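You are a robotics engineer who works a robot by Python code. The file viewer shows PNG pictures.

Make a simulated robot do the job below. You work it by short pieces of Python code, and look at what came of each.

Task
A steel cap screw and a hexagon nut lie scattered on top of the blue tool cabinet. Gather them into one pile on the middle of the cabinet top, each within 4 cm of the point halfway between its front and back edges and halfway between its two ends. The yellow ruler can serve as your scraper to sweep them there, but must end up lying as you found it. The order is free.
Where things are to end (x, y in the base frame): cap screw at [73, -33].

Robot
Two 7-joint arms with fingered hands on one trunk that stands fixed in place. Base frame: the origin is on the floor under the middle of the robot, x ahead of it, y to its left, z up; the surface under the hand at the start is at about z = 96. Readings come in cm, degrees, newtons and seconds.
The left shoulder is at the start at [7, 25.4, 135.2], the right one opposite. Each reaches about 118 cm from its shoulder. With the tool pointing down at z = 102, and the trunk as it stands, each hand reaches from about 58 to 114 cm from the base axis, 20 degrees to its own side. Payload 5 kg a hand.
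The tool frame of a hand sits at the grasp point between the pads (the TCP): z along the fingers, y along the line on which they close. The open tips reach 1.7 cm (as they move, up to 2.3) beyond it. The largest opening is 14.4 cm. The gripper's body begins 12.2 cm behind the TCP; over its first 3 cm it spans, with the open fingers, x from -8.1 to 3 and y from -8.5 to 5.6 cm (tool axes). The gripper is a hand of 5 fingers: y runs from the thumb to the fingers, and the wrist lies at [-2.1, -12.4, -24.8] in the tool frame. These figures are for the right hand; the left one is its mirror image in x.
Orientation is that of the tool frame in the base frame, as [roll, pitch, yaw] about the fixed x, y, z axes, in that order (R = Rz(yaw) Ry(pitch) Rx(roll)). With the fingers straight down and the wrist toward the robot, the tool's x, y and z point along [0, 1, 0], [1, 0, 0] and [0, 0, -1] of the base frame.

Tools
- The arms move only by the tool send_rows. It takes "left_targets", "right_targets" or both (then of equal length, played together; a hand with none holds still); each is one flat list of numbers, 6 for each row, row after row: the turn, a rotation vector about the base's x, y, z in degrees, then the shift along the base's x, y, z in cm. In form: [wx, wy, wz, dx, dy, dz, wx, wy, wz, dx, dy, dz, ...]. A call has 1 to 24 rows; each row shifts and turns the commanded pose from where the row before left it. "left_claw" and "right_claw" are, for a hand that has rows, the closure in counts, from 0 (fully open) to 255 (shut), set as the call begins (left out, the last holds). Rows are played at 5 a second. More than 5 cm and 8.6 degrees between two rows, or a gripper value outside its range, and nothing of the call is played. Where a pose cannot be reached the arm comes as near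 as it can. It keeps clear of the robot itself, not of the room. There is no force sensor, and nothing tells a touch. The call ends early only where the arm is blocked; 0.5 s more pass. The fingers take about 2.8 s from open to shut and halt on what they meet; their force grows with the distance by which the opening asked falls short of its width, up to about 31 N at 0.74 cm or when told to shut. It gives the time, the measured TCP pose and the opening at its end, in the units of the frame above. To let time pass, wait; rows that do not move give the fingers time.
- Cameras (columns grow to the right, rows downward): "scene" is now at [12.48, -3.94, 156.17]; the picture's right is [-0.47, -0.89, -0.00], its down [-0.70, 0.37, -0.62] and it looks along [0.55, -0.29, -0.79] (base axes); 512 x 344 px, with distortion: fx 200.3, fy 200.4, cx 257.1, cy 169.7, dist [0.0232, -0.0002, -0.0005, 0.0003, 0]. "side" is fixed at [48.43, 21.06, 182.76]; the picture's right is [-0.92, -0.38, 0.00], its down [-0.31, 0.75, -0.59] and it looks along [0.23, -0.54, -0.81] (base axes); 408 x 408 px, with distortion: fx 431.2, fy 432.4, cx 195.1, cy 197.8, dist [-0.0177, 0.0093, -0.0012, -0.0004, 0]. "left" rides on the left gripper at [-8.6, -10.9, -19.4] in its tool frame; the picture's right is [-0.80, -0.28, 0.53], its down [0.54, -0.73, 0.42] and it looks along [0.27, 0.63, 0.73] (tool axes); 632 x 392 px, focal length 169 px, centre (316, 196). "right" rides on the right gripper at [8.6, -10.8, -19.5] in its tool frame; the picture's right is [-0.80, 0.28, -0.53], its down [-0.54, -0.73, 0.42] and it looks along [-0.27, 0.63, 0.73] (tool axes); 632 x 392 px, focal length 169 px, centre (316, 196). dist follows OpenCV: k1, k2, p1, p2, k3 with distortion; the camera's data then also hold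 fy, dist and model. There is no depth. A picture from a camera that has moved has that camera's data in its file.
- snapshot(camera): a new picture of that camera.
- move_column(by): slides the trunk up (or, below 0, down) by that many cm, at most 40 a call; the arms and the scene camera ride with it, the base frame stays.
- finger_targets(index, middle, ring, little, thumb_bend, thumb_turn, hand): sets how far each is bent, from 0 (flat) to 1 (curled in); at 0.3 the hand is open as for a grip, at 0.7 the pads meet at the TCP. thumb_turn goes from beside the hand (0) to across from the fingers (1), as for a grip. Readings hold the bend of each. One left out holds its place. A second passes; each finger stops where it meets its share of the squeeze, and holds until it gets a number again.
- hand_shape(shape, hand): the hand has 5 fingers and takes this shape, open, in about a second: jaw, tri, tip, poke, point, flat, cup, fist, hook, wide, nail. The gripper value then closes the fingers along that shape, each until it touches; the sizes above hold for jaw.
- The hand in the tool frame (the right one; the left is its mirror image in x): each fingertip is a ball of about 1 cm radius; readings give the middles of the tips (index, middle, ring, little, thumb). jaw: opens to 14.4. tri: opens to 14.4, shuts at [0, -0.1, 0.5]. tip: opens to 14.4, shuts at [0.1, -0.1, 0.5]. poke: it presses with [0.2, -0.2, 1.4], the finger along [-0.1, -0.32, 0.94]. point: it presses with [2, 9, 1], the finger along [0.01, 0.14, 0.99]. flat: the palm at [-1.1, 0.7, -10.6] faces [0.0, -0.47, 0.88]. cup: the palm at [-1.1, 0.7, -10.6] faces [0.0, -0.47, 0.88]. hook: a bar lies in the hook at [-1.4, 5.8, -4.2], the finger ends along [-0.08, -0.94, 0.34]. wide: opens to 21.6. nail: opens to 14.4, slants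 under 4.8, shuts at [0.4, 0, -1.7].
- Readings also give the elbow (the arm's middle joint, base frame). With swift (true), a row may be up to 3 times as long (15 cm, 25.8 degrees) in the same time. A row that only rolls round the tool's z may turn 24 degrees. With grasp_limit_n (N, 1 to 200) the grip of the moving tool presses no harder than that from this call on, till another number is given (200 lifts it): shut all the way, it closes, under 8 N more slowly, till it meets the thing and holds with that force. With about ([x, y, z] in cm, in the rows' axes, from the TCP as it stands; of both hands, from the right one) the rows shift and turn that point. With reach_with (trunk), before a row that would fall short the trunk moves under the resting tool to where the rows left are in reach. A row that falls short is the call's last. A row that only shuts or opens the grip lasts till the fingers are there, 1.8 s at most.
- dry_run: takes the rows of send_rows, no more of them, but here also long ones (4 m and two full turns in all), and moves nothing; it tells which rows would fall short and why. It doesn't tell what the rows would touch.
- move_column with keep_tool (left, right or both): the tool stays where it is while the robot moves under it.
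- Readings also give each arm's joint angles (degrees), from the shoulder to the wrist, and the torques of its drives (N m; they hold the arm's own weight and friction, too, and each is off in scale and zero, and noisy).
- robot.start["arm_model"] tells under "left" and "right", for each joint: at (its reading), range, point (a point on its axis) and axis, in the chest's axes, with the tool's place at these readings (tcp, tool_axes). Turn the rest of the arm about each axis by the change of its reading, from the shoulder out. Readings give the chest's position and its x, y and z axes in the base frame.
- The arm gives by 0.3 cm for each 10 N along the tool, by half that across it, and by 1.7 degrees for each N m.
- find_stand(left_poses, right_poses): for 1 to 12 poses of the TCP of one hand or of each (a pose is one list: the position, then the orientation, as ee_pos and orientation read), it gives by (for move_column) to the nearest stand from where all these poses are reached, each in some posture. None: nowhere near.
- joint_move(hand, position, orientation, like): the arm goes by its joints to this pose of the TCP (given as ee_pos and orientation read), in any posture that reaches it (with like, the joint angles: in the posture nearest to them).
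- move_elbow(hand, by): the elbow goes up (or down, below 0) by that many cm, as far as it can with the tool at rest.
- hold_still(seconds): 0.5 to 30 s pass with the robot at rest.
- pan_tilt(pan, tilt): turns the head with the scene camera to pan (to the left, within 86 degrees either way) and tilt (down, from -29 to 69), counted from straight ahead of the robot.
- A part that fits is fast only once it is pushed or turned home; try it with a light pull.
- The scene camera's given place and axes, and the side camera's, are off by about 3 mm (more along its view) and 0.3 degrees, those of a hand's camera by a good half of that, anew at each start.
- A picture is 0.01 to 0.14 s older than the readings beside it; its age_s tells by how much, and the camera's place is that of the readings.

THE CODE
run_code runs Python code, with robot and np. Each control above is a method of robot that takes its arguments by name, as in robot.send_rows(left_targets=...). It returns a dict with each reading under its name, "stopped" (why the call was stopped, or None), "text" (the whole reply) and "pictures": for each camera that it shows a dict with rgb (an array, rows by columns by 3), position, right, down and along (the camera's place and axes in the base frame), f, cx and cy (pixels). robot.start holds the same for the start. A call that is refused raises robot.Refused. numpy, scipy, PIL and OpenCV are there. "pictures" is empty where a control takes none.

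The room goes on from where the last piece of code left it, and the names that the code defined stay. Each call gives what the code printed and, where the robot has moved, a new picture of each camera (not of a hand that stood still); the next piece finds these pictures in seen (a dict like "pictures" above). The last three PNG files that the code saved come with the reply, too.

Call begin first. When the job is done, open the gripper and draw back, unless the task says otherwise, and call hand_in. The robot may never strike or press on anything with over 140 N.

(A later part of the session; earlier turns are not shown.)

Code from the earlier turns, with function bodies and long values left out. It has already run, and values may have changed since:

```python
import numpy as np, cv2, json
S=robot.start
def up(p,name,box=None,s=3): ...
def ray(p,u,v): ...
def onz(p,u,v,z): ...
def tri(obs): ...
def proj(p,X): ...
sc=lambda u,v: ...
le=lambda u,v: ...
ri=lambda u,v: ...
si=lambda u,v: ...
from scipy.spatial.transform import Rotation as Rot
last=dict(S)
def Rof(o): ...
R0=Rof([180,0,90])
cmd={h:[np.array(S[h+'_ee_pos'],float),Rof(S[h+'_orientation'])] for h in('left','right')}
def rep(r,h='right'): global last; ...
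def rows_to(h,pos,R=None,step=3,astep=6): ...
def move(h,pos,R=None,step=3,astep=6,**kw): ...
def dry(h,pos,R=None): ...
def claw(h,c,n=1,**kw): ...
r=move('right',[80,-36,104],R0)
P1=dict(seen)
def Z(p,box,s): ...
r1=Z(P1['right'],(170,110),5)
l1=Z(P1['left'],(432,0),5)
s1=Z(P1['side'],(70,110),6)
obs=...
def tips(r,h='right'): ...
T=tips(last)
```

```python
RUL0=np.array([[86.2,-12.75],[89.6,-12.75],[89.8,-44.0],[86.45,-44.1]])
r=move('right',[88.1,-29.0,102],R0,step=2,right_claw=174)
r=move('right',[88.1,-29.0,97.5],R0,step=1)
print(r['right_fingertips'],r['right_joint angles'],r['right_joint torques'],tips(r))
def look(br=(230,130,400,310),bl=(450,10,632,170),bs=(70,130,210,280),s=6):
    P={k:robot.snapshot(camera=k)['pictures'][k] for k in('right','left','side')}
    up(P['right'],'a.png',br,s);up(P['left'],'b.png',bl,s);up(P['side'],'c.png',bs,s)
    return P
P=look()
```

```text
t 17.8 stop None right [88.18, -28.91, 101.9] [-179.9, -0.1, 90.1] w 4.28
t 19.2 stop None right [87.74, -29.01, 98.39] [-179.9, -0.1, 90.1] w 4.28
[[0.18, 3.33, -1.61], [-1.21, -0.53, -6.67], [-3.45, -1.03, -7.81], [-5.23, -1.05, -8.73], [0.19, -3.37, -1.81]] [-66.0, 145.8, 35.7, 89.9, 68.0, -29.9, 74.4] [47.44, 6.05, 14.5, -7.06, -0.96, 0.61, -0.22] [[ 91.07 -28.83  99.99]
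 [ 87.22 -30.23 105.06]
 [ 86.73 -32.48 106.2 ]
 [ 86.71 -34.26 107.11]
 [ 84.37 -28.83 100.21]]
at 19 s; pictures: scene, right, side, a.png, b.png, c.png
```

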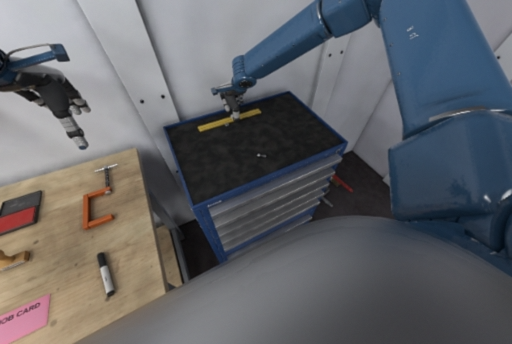

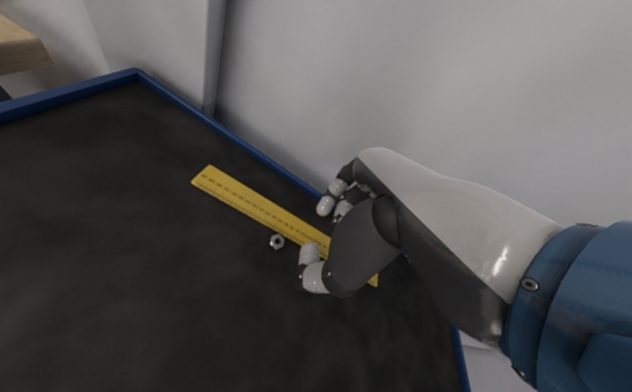

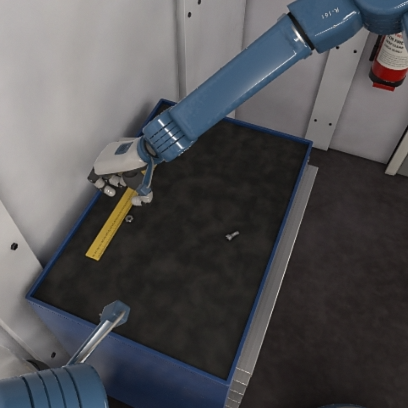

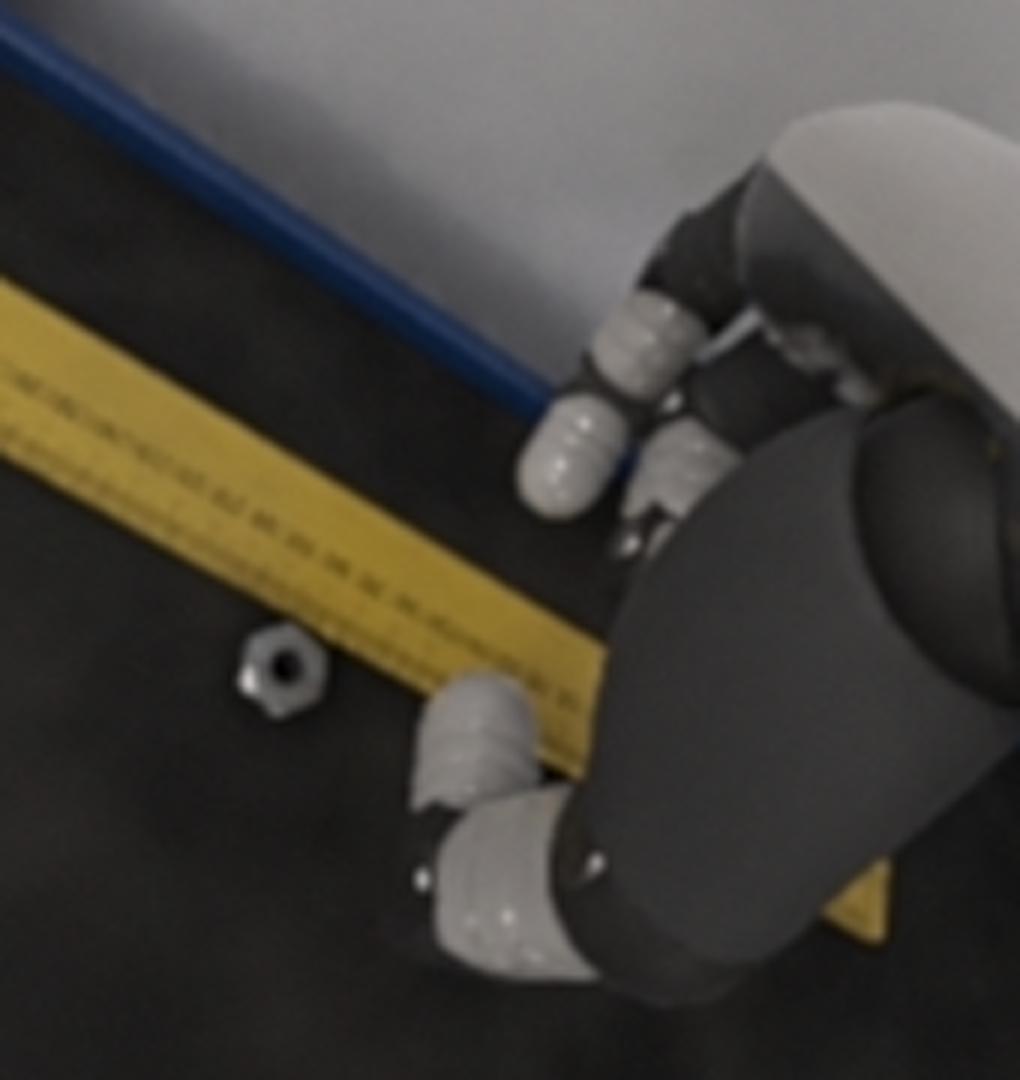

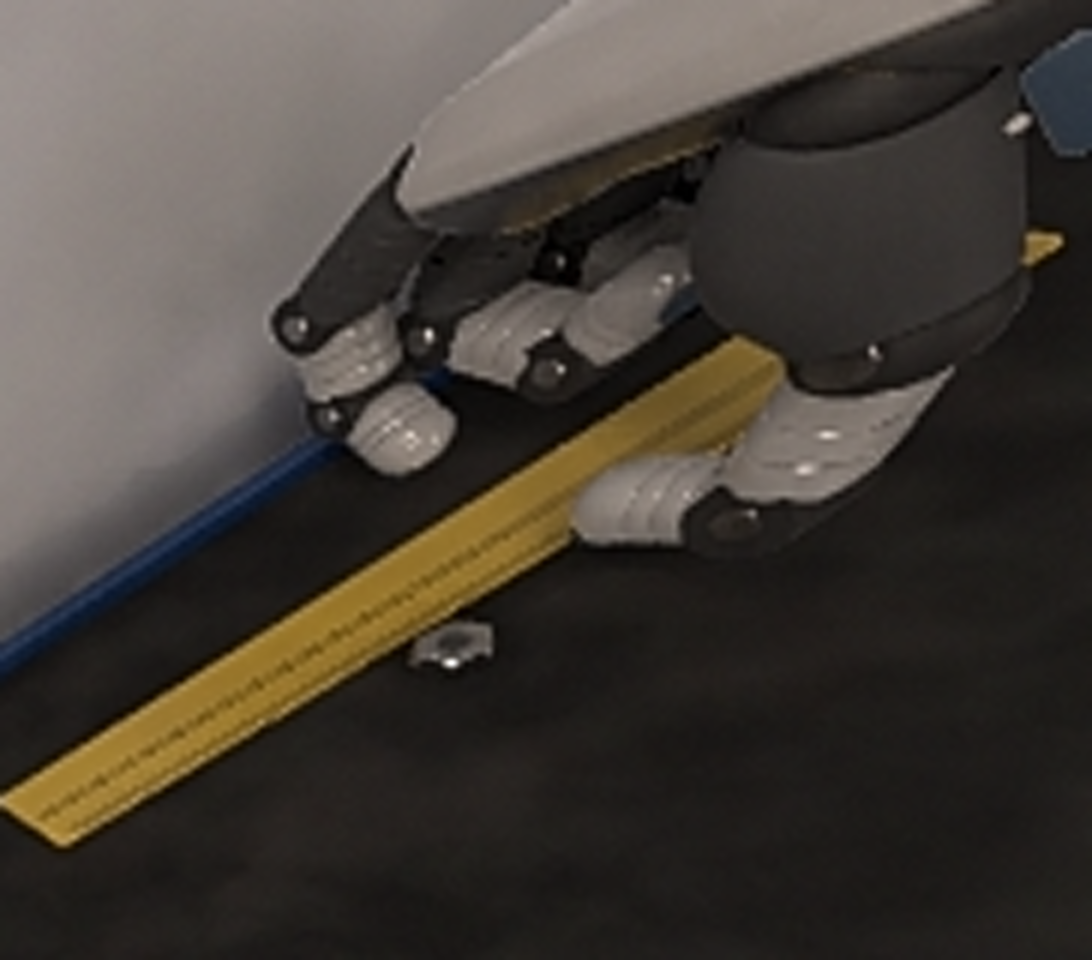

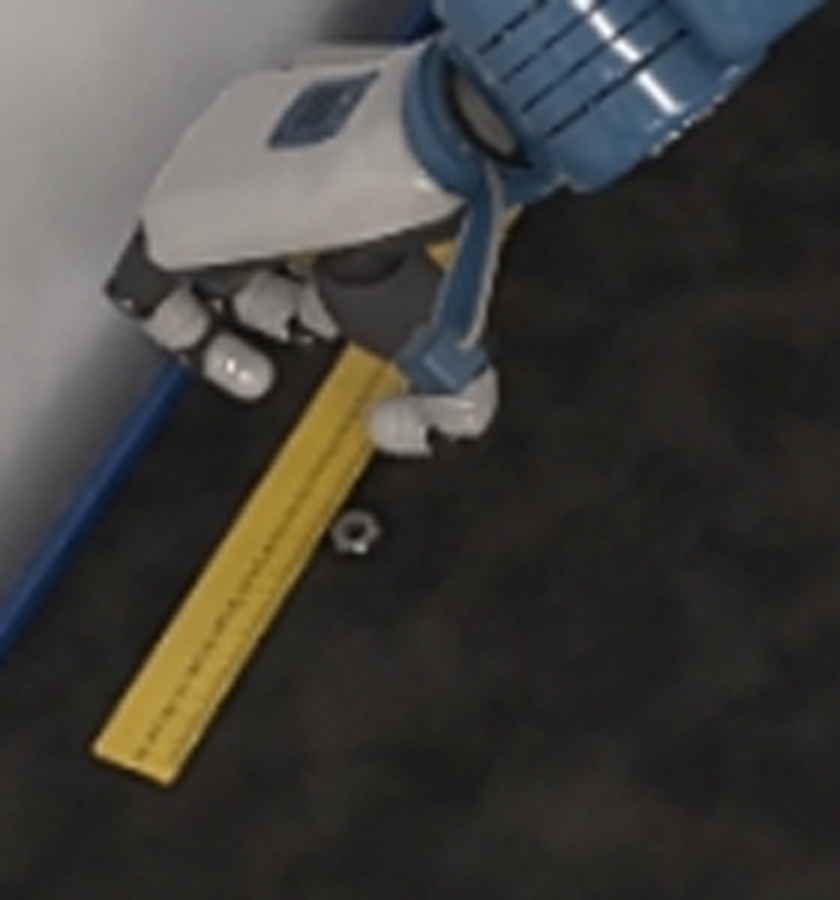

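```python
print(last['text'])
def sync(h,r=None):
    r=r or last
    cmd[h]=[np.array(r[h+'_ee_pos'],float),Rof(r[h+'_orientation'])]
r=move('right',[85,-29.0,104],R0,step=2)
print(r['right_joint angles'],r['right_elbow'])
r=robot.move_elbow(hand='right',by=-20);rep(r);print(r['text'])
```

```text
time: 19.2
left_ee_pos: [73.99, 18.26, 120.1]
left_orientation: [-179.9, -0.1, 90.0]
left_grip_width: 14.37
left_shape: jaw
left_bend: [0.3, 0.3, 0.3, 0.3, 0.3, 0.97]
left_fingertips: [[-0.91, 8.11, 0.42], [1.56, 8.2, 0.68], [3.88, 8.35, -0.02], [6.15, 8.01, -2.69], [-0.01, -8.33, 0.23]]
left_joint angles: [65.8, 38.0, -45.3, 114.3, 47.9, -104.1, 51.9]
left_joint torques: [47.82, 7.0, 17.85, 2.15, -1.57, 2.67, 0.61]
left_elbow: [43.01, 52.24, 121.76]
right_ee_pos: [87.74, -29.01, 98.39]
right_orientation: [-179.9, -0.1, 90.1]
right_grip_width: 4.28
right_shape: nail
right_bend: [0.67, 0.93, 0.95, 0.96, 0.48, 1.0]
right_fingertips: [[0.18, 3.33, -1.61], [-1.21, -0.53, -6.67], [-3.45, -1.03, -7.81], [-5.23, -1.05, -8.73], [0.19, -3.37, -1.81]]
right_joint angles: [-66.0, 145.8, 35.7, 89.9, 68.0, -29.9, 74.4]
right_joint torques: [47.44, 6.05, 14.5, -7.06, -0.96, 0.61, -0.22]
right_elbow: [44.68, -49.74, 149.0]
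right hand out of reach, approached as far as the arm can: row 5 (row 5: joint 1, 2 at its end (1 is at the shoulder); short by 1.0 cm and 0.0 degrees)
right joints allow a turn about the tool's z of: [0.0, -10.0]
trunk travel left (down, up): [-45.0, 49.0]
chest position: [0.9, -0.08, 135.23]
chest axes: [[1.0, 0.0, -0.0064], [0.0, 1.0, 0.0002], [0.0064, -0.0002, 1.0]]
head pan, tilt: [-27.7, 51.5]
t 20.4 stop None right [84.81, -28.99, 105.0] [-180.0, -0.1, 90.1] w 4.28
[-58.0, 142.9, 35.0, 96.9, 71.4, -33.5, 72.2] [41.38, -51.84, 153.22]
t 21.6 stop None right [84.83, -28.98, 104.95] [-179.9, -0.1, 90.1] w 4.28
time: 21.6
left_ee_pos: [73.88, 18.26, 120.25]
left_orientation: [-179.9, -0.1, 90.0]
left_grip_width: 14.37
left_shape: jaw
left_bend: [0.3, 0.3, 0.3, 0.3, 0.3, 0.97]
left_fingertips: [[-0.91, 8.11, 0.42], [1.56, 8.2, 0.68], [3.88, 8.35, -0.02], [6.15, 8.01, -2.69], [-0.01, -8.33, 0.23]]
left_joint angles: [65.8, 38.0, -45.3, 114.3, 47.8, -104.0, 51.9]
left_joint torques: [46.54, 6.45, 17.18, 3.25, -1.55, 2.88, 0.61]
left_elbow: [43.01, 52.24, 121.76]
right_ee_pos: [84.83, -28.98, 104.95]
right_orientation: [-179.9, -0.1, 90.1]
right_grip_width: 4.28
right_shape: nail
right_bend: [0.67, 0.93, 0.95, 0.96, 0.48, 1.0]
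right_fingertips: [[0.18, 3.33, -1.61], [-1.21, -0.53, -6.67], [-3.45, -1.03, -7.81], [-5.23, -1.05, -8.73], [0.19, -3.37, -1.81]]
right_joint angles: [-65.5, 136.5, 48.1, 96.9, 68.2, -42.2, 66.8]
right_joint torques: [44.32, 7.22, 17.53, -5.06, -1.13, 1.05, -0.23]
right_elbow: [40.48, -55.64, 147.93]
right hand out of reach, approached as far as the arm can: row 1
trunk travel left (down, up): [-45.0, 49.0]
chest position: [0.79, -0.12, 135.31]
chest axes: [[1.0, 0.0, -0.0061], [0.0, 1.0, 0.0003], [0.0061, -0.0003, 1.0]]
head pan, tilt: [-27.7, 51.5]
at 22 s; pictures: scene, right, side
```

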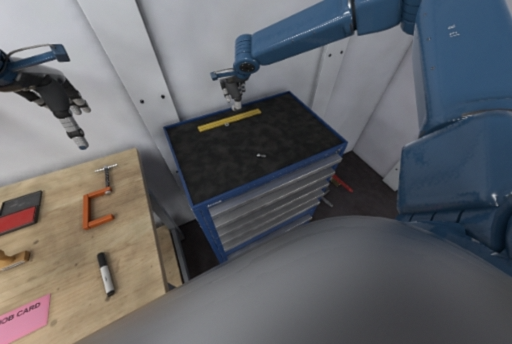

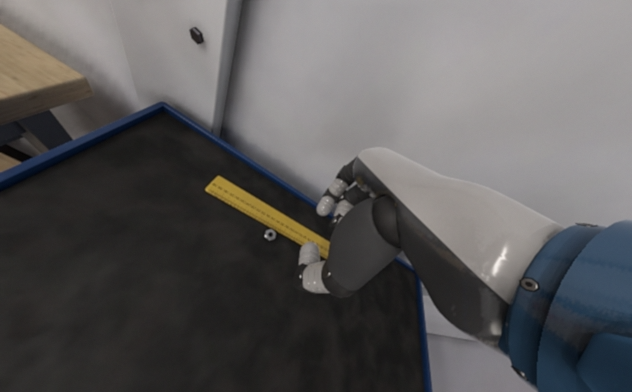

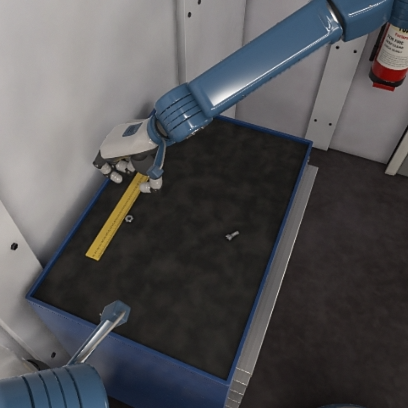

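```python
from scipy.optimize import least_squares
def move(h,pos,R=None,step=3,astep=6,**kw):
    rows,R=rows_to(h,pos,R,step,astep)
    for i in range(0,len(rows),24):
        r=robot.send_rows(**{h+'_targets':[float(x) for row in rows[i:i+24] for x in row]},**kw)
        if r['stopped'] or 'out of reach' in r['text']:
            rep(r,h);print('!!',[l for l in r['text'].split('\n') if 'reach' in l or 'block' in l or 'stop' in l]);sync(h,r);return r
    cmd[h]=[np.array(pos,float),R];rep(r,h);return r
sync('right')
AM=S['arm_model']
def fk(h,q,r=None):
    r=r or last;m=AM[h];Rm=np.eye(3);t=np.zeros(3);pts=[]
    for i in range(7):
        a=np.array(m['axis'][i]);a/=np.linalg.norm(a);p=np.array(m['point'][i]);pts.append(Rm@p+t)
        Ri=Rot.from_rotvec(a*np.radians(q[i]-m['at'][i])).as_matrix()
        t=Rm@(p-Ri@p)+t;Rm=Rm@Ri
    C=np.array(r['chest axes']).T;c=np.array(r['chest position'])
    return C@(Rm@np.array(m['tcp'])+t)+c,C@Rm@np.array(m['tool_axes']).T,[C@p+c for p in pts]
print(fk('right',last['right_joint angles'])[:2])
def ik(h,pos,R,q0,w=0.02):
    lo,hi=np.array(AM[h]['range']).T;mid=(lo+hi)/2;half=(hi-lo)/2
    def f(q):
        p,Rm,_=fk(h,q)
        return np.r_[p-pos,(Rot.from_matrix(Rm)*R.inv()).as_rotvec(degrees=True)*.5,w*10*((q-mid)/half)**3]
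    s=least_squares(f,np.clip(q0,lo+1,hi-1),bounds=(lo,hi));return s.x,np.linalg.norm(s.fun[:6])
Rz=lambda a:Rot.from_euler('z',a,degrees=True)
for q0 in([60,30,-40,90,40,-100,50],[60,30,40,90,-40,-100,-50],[100,50,-110,90,70,-40,60],[70,50,-70,90,90,-60,30]):
    print('seed',q0)
    for pos,a in(([88,-29,95.3],0),([90,-33,96],35),([78,-40,96],35),([57,-38,96],-12),([70,-42,96],-12),([66,-36,116],0)):
        q,e=ik('right',np.array(pos),Rz(a)*R0,q0);print(pos,a,q.round(0),round(e,2),fk('right',q)[2][3].round(0))
```

```text
(array([ 84.18, -28.77, 105.62]), array([[-0.,  1.,  0.],
       [ 1.,  0., -0.],
       [-0.,  0., -1.]]))
seed [60, 30, -40, 90, 40, -100, 50]
[88, -29, 95.3] 0 [ 64.  44. -69.  87.  46. -63.  45.] 0.0 [ 40. -55. 121.]
[90, -33, 96] 35 [ 61.  43. -57.  71.  76. -58. -16.] 0.0 [ 40. -55. 119.]
[78, -40, 96] 35 [ 51.  60. -53.  91.  79. -55. -12.] 0.0 [ 29. -64. 121.]
[57, -38, 96] -12 [ 41.  78. -60. 134.  35. -70.  75.] 0.0 [ 17. -70. 127.]
[70, -42, 96] -12 [ 53.  70. -65. 114.  42. -66.  63.] 0.0 [ 23. -68. 125.]
[66, -36, 116] 0 [ 83.  73. -75. 124.  65. -75.  53.] 0.0 [ 24. -69. 135.]
seed [60, 30, 40, 90, -40, -100, -50]
[88, -29, 95.3] 0 [ 64.  44. -69.  87.  46. -63.  45.] 0.0 [ 40. -55. 121.]
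[90, -33, 96] 35 [ 61.  43. -57.  71.  76. -58. -16.] 0.0 [ 40. -55. 119.]
[78, -40, 96] 35 [ 51.  60. -53.  91.  79. -55. -12.] 0.0 [ 29. -64. 121.]
[57, -38, 96] -12 [ 42.  78. -60. 134.  35. -70.  75.] 0.0 [ 17. -70. 127.]
[70, -42, 96] -12 [ 53.  70. -65. 114.  42. -66.  63.] 0.0 [ 23. -68. 125.]
[66, -36, 116] 0 [ 84.  73. -75. 124.  65. -75.  53.] 0.0 [ 24. -69. 135.]
seed [100, 50, -110, 90, 70, -40, 60]
[88, -29, 95.3] 0 [ 64.  44. -69.  87.  46. -63.  45.] 0.0 [ 40. -55. 121.]
[90, -33, 96] 35 [ 61.  43. -57.  71.  76. -58. -16.] 0.0 [ 40. -55. 119.]
[78, -40, 96] 35 [ 51.  60. -53.  91.  79. -55. -12.] 0.0 [ 29. -64. 121.]
[57, -38, 96] -12 [ 42.  78. -60. 134.  35. -70.  75.] 0.0 [ 17. -70. 127.]
[70, -42, 96] -12 [ 53.  70. -65. 114.  42. -66.  63.] 0.0 [ 23. -68. 125.]
[66, -36, 116] 0 [ 83.  73. -75. 124.  65. -75.  53.] 0.0 [ 24. -69. 135.]
seed [70, 50, -70, 90, 90, -60, 30]
[88, -29, 95.3] 0 [ 64.  44. -69.  87.  46. -63.  45.] 0.0 [ 40. -55. 121.]
[90, -33, 96] 35 [ 61.  43. -57.  71.  76. -58. -16.] 0.0 [ 40. -55. 119.]
[78, -40, 96] 35 [ 51.  60. -53.  91.  79. -55. -12.] 0.0 [ 29. -64. 121.]
[57, -38, 96] -12 [ 41.  78. -60. 134.  35. -70.  75.] 0.0 [ 17. -70. 127.]
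[70, -42, 96] -12 [ 53.  70. -65. 114.  42. -66.  63.] 0.0 [ 23. -68. 125.]
[66, -36, 116] 0 [ 84.  73. -75. 124.  65. -75.  53.] 0.0 [ 24. -69. 135.]
at 22 s; pictures: none, as the robot has not moved
```

```python
r=move('right',[64,-44,118],R0);print(r['right_joint angles'])
q,e=ik('right',np.array([64,-44,118]),R0,[83,73,-75,124,65,-75,53]);print(q,e)
q0=np.array(r['right_joint angles'])
for s in np.linspace(0,1,7):
    p,_,pts=fk('right',q0+(q-q0)*s);print(p,pts[3])
```

```text
t 24.7 stop None right [63.66, -44.21, 118.06] [179.8, 0.0, 90.0] w 4.29
[-24.7, 102.5, 29.2, 123.8, 74.8, -59.1, 47.3]
[ 77.35  81.28 -65.96 121.94  70.32 -72.58  42.18] 0.0005733543600873664
[ 62.9  -44.01 118.5 ] [ 14.53 -70.64 144.79]
[ 61.6  -48.28 118.68] [ 11.28 -71.43 142.91]
[ 60.74 -50.37 118.11] [  9.58 -71.93 140.14]
[ 60.67 -50.41 117.28] [  9.61 -72.14 137.22]
[ 61.4  -48.87 116.76] [ 11.2  -72.06 134.93]
[ 62.63 -46.46 116.94] [ 13.94 -71.7  133.89]
[ 64. -44. 118.] [ 17.14 -71.11 134.5 ]
at 25 s; pictures: scene, right, side
```

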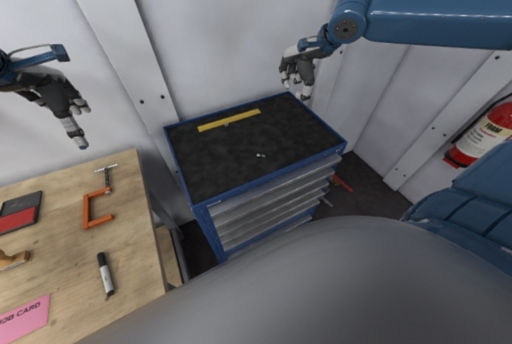

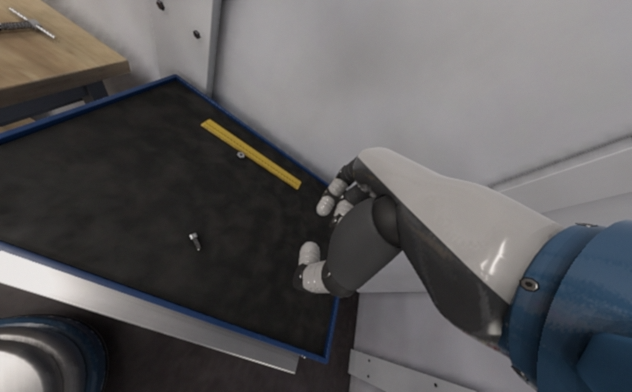

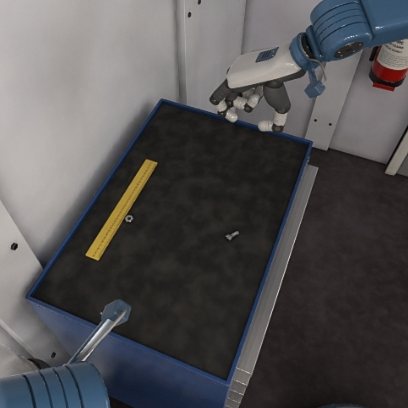

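```python
P2=dict(seen)
r=robot.joint_move(hand='right',position=[64,-44,118],orientation=[180,0,90],like=[float(x) for x in q]);rep(r);print(r['right_joint angles'],r['right_elbow'])
cmd['right']=[np.array([64.,-44,118]),R0]
if not r['stopped'] and r['right_joint angles'][0]>40:
    r=move('right',[84,-30,106],R0);print(r['right_joint angles'],r['right_elbow'])
    r=move('right',[88.1,-29.0,102],R0,step=1.5)
    r=move('right',[88.1,-29.0,97.5],R0,step=1);print(r['right_joint angles'],r['right_elbow'],tips(r))
    P=look()
```

```text
t 32.7 stop None right [64.03, -44.0, 118.05] [179.9, -0.2, 90.0] w 4.29
[72.8, 82.0, -61.3, 123.4, 69.7, -72.6, 42.7] [16.54, -71.62, 134.63]
t 35.8 stop None right [84.25, -29.87, 105.84] [-180.0, -0.1, 90.0] w 4.29
[70.6, 50.6, -68.3, 97.9, 52.2, -71.2, 46.8] [37.7, -59.55, 126.07]
t 37.1 stop None right [88.2, -29.04, 101.97] [180.0, 0.0, 90.1] w 4.29
t 38.7 stop None right [88.17, -29.03, 97.5] [180.0, -0.1, 90.1] w 4.29
[67.0, 45.5, -70.9, 88.6, 48.3, -63.9, 45.8] [39.86, -56.5, 122.57] [[ 91.5  -28.85  99.11]
 [ 87.64 -30.25 104.17]
 [ 87.15 -32.5  105.3 ]
 [ 87.13 -34.28 106.22]
 [ 84.8  -28.85  99.31]]
at 39 s; pictures: scene, right, side, a.png, b.png, c.png
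```

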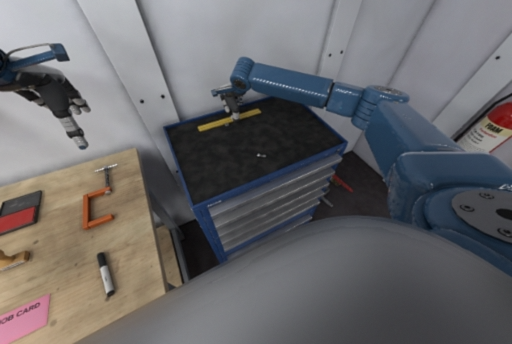

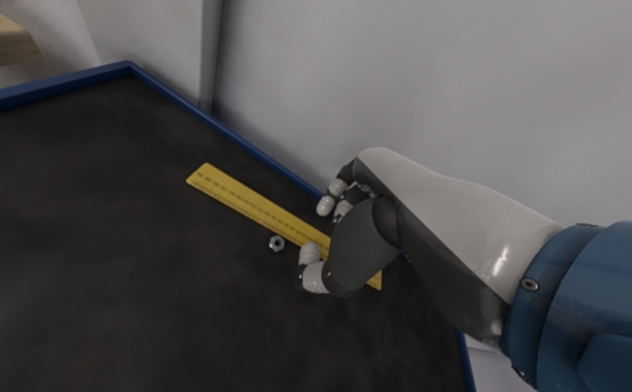

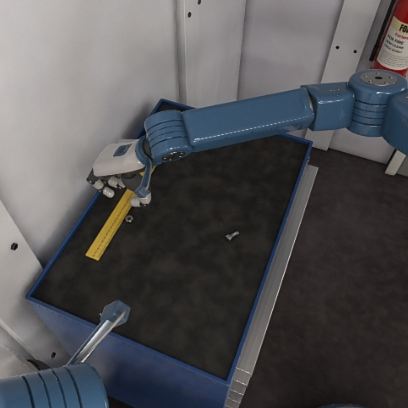

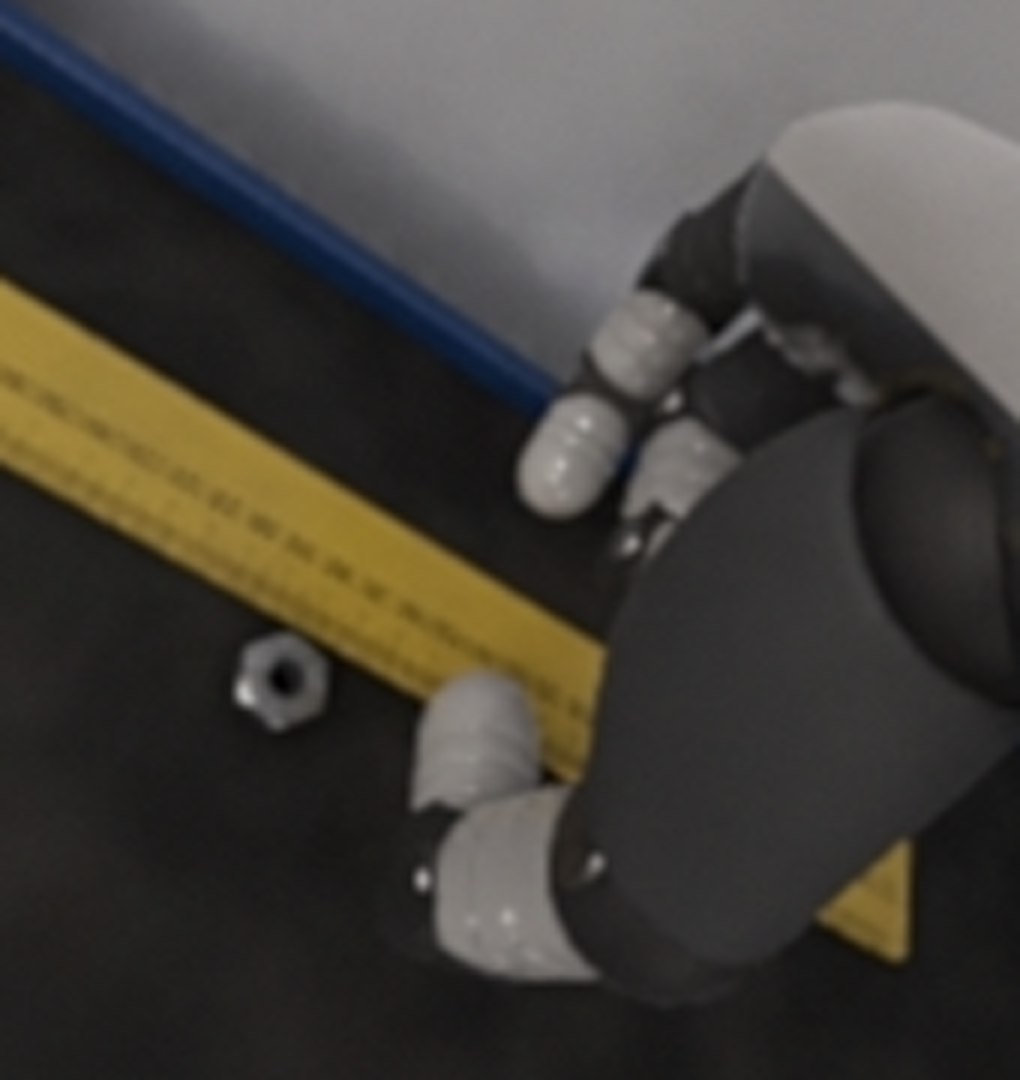

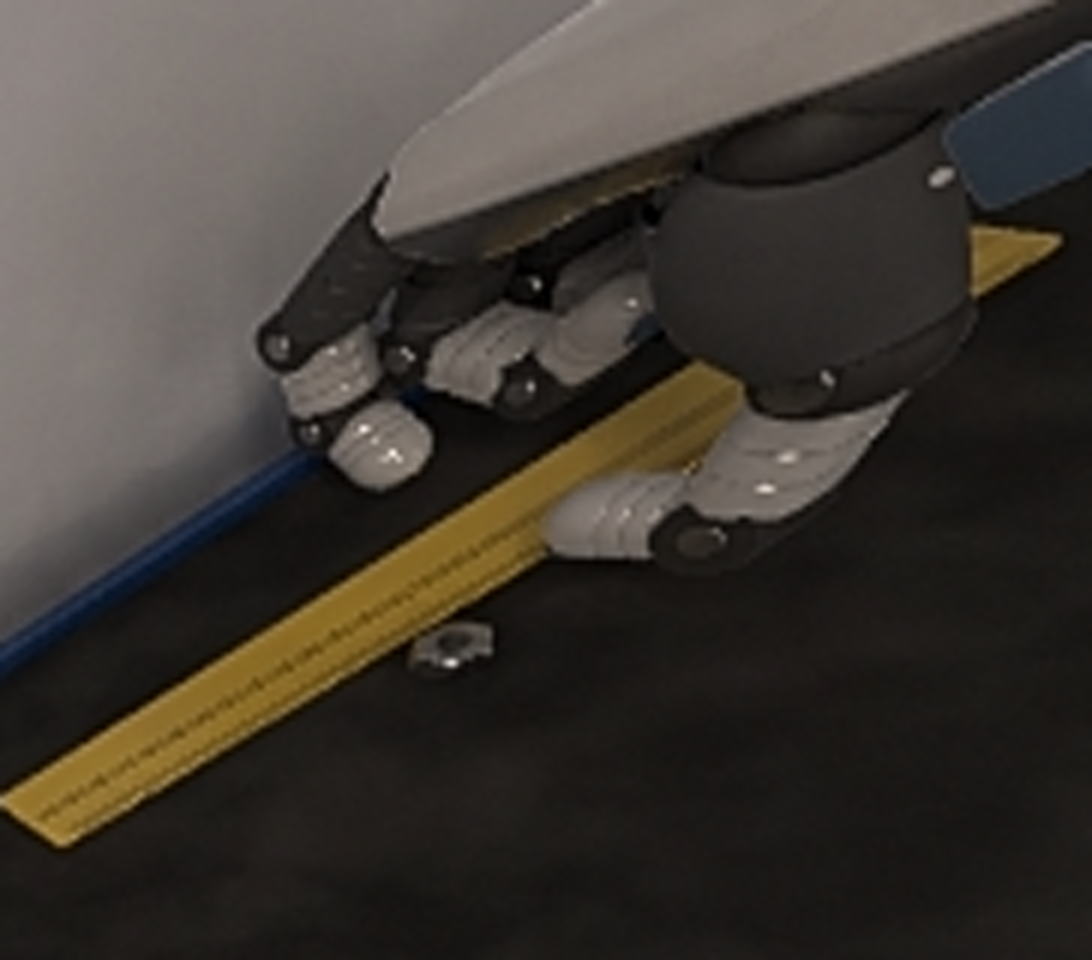

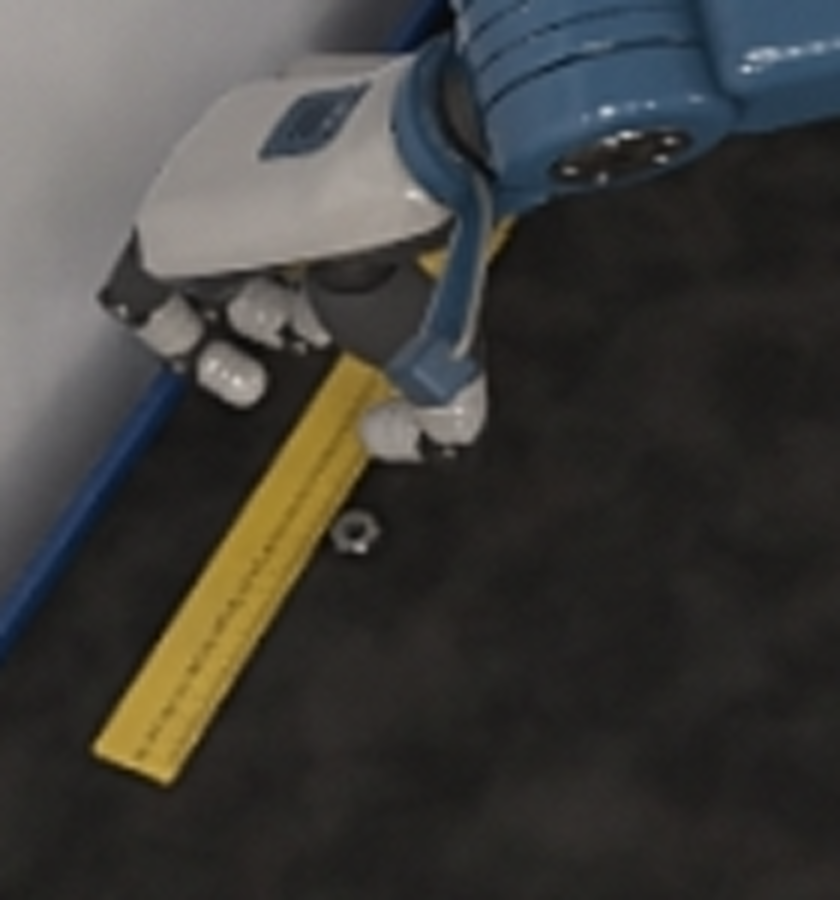

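```python
def st(r): print('    ',r['right_fingertips'][0],r['right_fingertips'][4],r['right_joint torques'])
st(last)
for z in (96.7,96.2,95.9,95.6,95.4):
    r=move('right',[88.05,-29.0,z],R0,step=.4);st(r)
    f=r['right_fingertips']
    if f[0][2]<-1.72 or f[4][2]<-1.92 or r['right_ee_pos'][2]-z>0.25: break
P=look()
```

```text
[0.18, 3.33, -1.61] [0.19, -3.37, -1.81] [44.25, 7.29, 19.41, 6.27, -1.26, 1.79, -0.25]
t 40.1 stop None right [88.05, -29.17, 96.67] [180.0, -0.1, 90.1] w 4.29
     [0.18, 3.33, -1.61] [0.19, -3.37, -1.81] [45.08, 8.31, 19.31, 6.2, -1.28, 1.7, -0.28]
t 41.0 stop None right [88.15, -29.18, 96.23] [180.0, -0.1, 90.1] w 4.29
     [0.18, 3.33, -1.61] [0.19, -3.37, -1.81] [44.32, 7.85, 19.43, 6.07, -1.13, 1.8, -0.31]
t 41.5 stop None right [88.23, -29.08, 95.88] [180.0, -0.1, 90.1] w 4.29
     [0.18, 3.33, -1.61] [0.19, -3.37, -1.81] [45.27, 8.58, 19.52, 6.62, -1.26, 1.65, -0.24]
t 41.9 stop None right [88.14, -29.03, 95.66] [180.0, -0.1, 90.1] w 4.29
     [0.18, 3.33, -1.61] [0.19, -3.37, -1.81] [44.63, 7.8, 19.62, 6.02, -1.3, 1.72, -0.24]
t 42.6 stop None right [88.09, -29.07, 95.61] [179.9, -0.1, 90.1] w 4.3
     [0.18, 3.33, -1.61] [0.19, -3.37, -1.81] [42.32, 7.73, 18.33, 5.92, -1.09, 1.46, -0.34]
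at 43 s; pictures: scene, right, side, a.png, b.png, c.png
```

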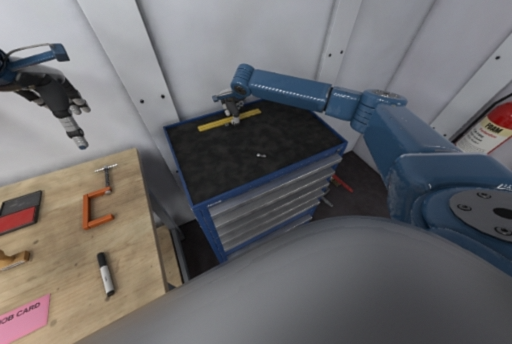

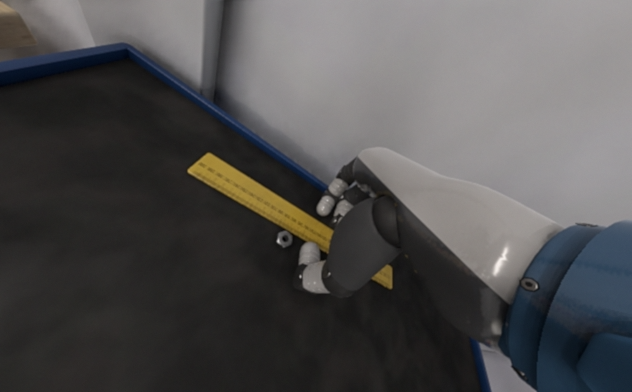

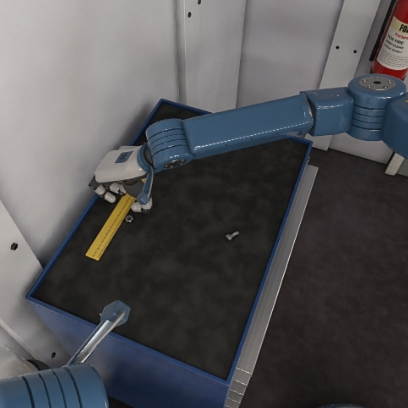

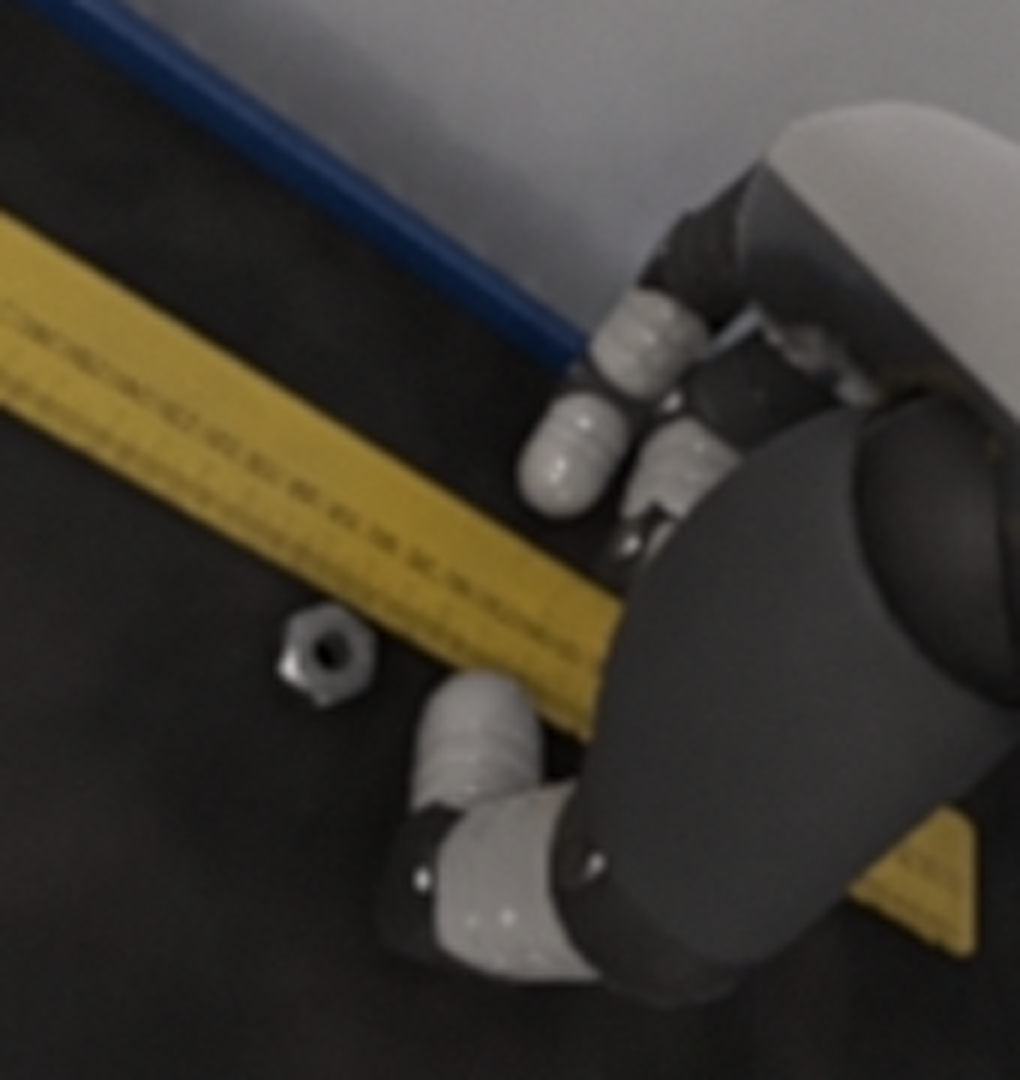

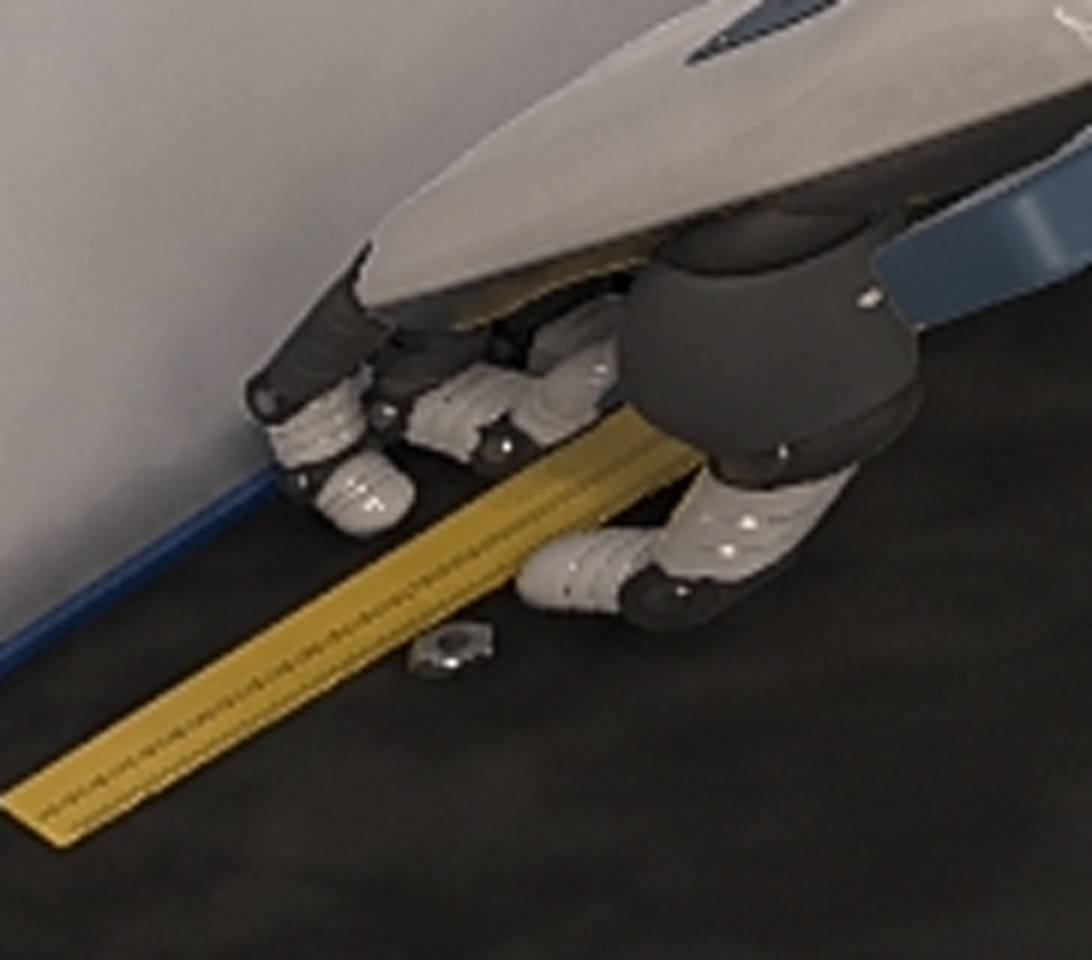

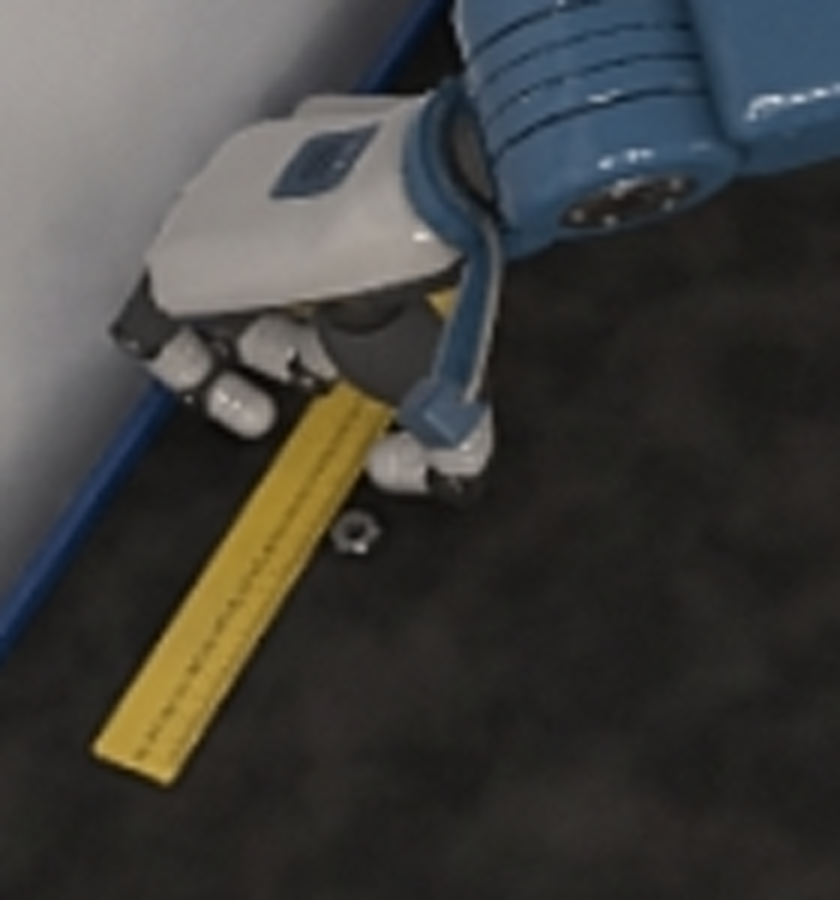

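```python
r=move('right',[88.05,-29.0,95.3],R0,step=.4);st(r)
r=claw('right',255,1,grasp_limit_n=5);st(r)
r=claw('right',255,4);st(r)
P=look()
```

```text
t 43.0 stop None right [88.14, -28.92, 95.38] [179.9, -0.1, 90.1] w 4.4
     [0.18, 3.33, -1.61] [0.19, -3.37, -1.81] [41.61, 7.4, 17.91, 6.67, -0.81, 1.47, -0.25]
t 44.7 stop None right [88.14, -29.03, 95.36] [179.9, -0.1, 90.1] w 2.78
[[0.43, 2.28, -1.7], [-1.24, -0.49, -7.38], [-3.52, -1.02, -8.4], [-5.13, -1.06, -9.33], [0.31, -2.62, -1.72]] [0.72, 0.96, 0.97, 0.99, 0.48, 1.0]
     [0.43, 2.28, -1.7] [0.31, -2.62, -1.72] [42.25, 7.97, 17.78, 6.21, -0.82, 1.36, -0.28]
t 45.7 stop None right [88.12, -28.99, 95.4] [179.9, -0.1, 90.2] w 2.72
[[0.27, 2.3, -1.54], [-1.08, -0.38, -8.16], [-3.6, -0.84, -9.05], [-5.22, -0.9, -9.8], [0.32, -2.66, -1.73]] [0.72, 0.99, 1.0, 1.0, 0.48, 1.0]
     [0.27, 2.3, -1.54] [0.32, -2.66, -1.73] [41.92, 8.03, 17.45, 5.84, -1.02, 1.18, -0.28]
at 46 s; pictures: scene, right, side, a.png, b.png, c.png
```

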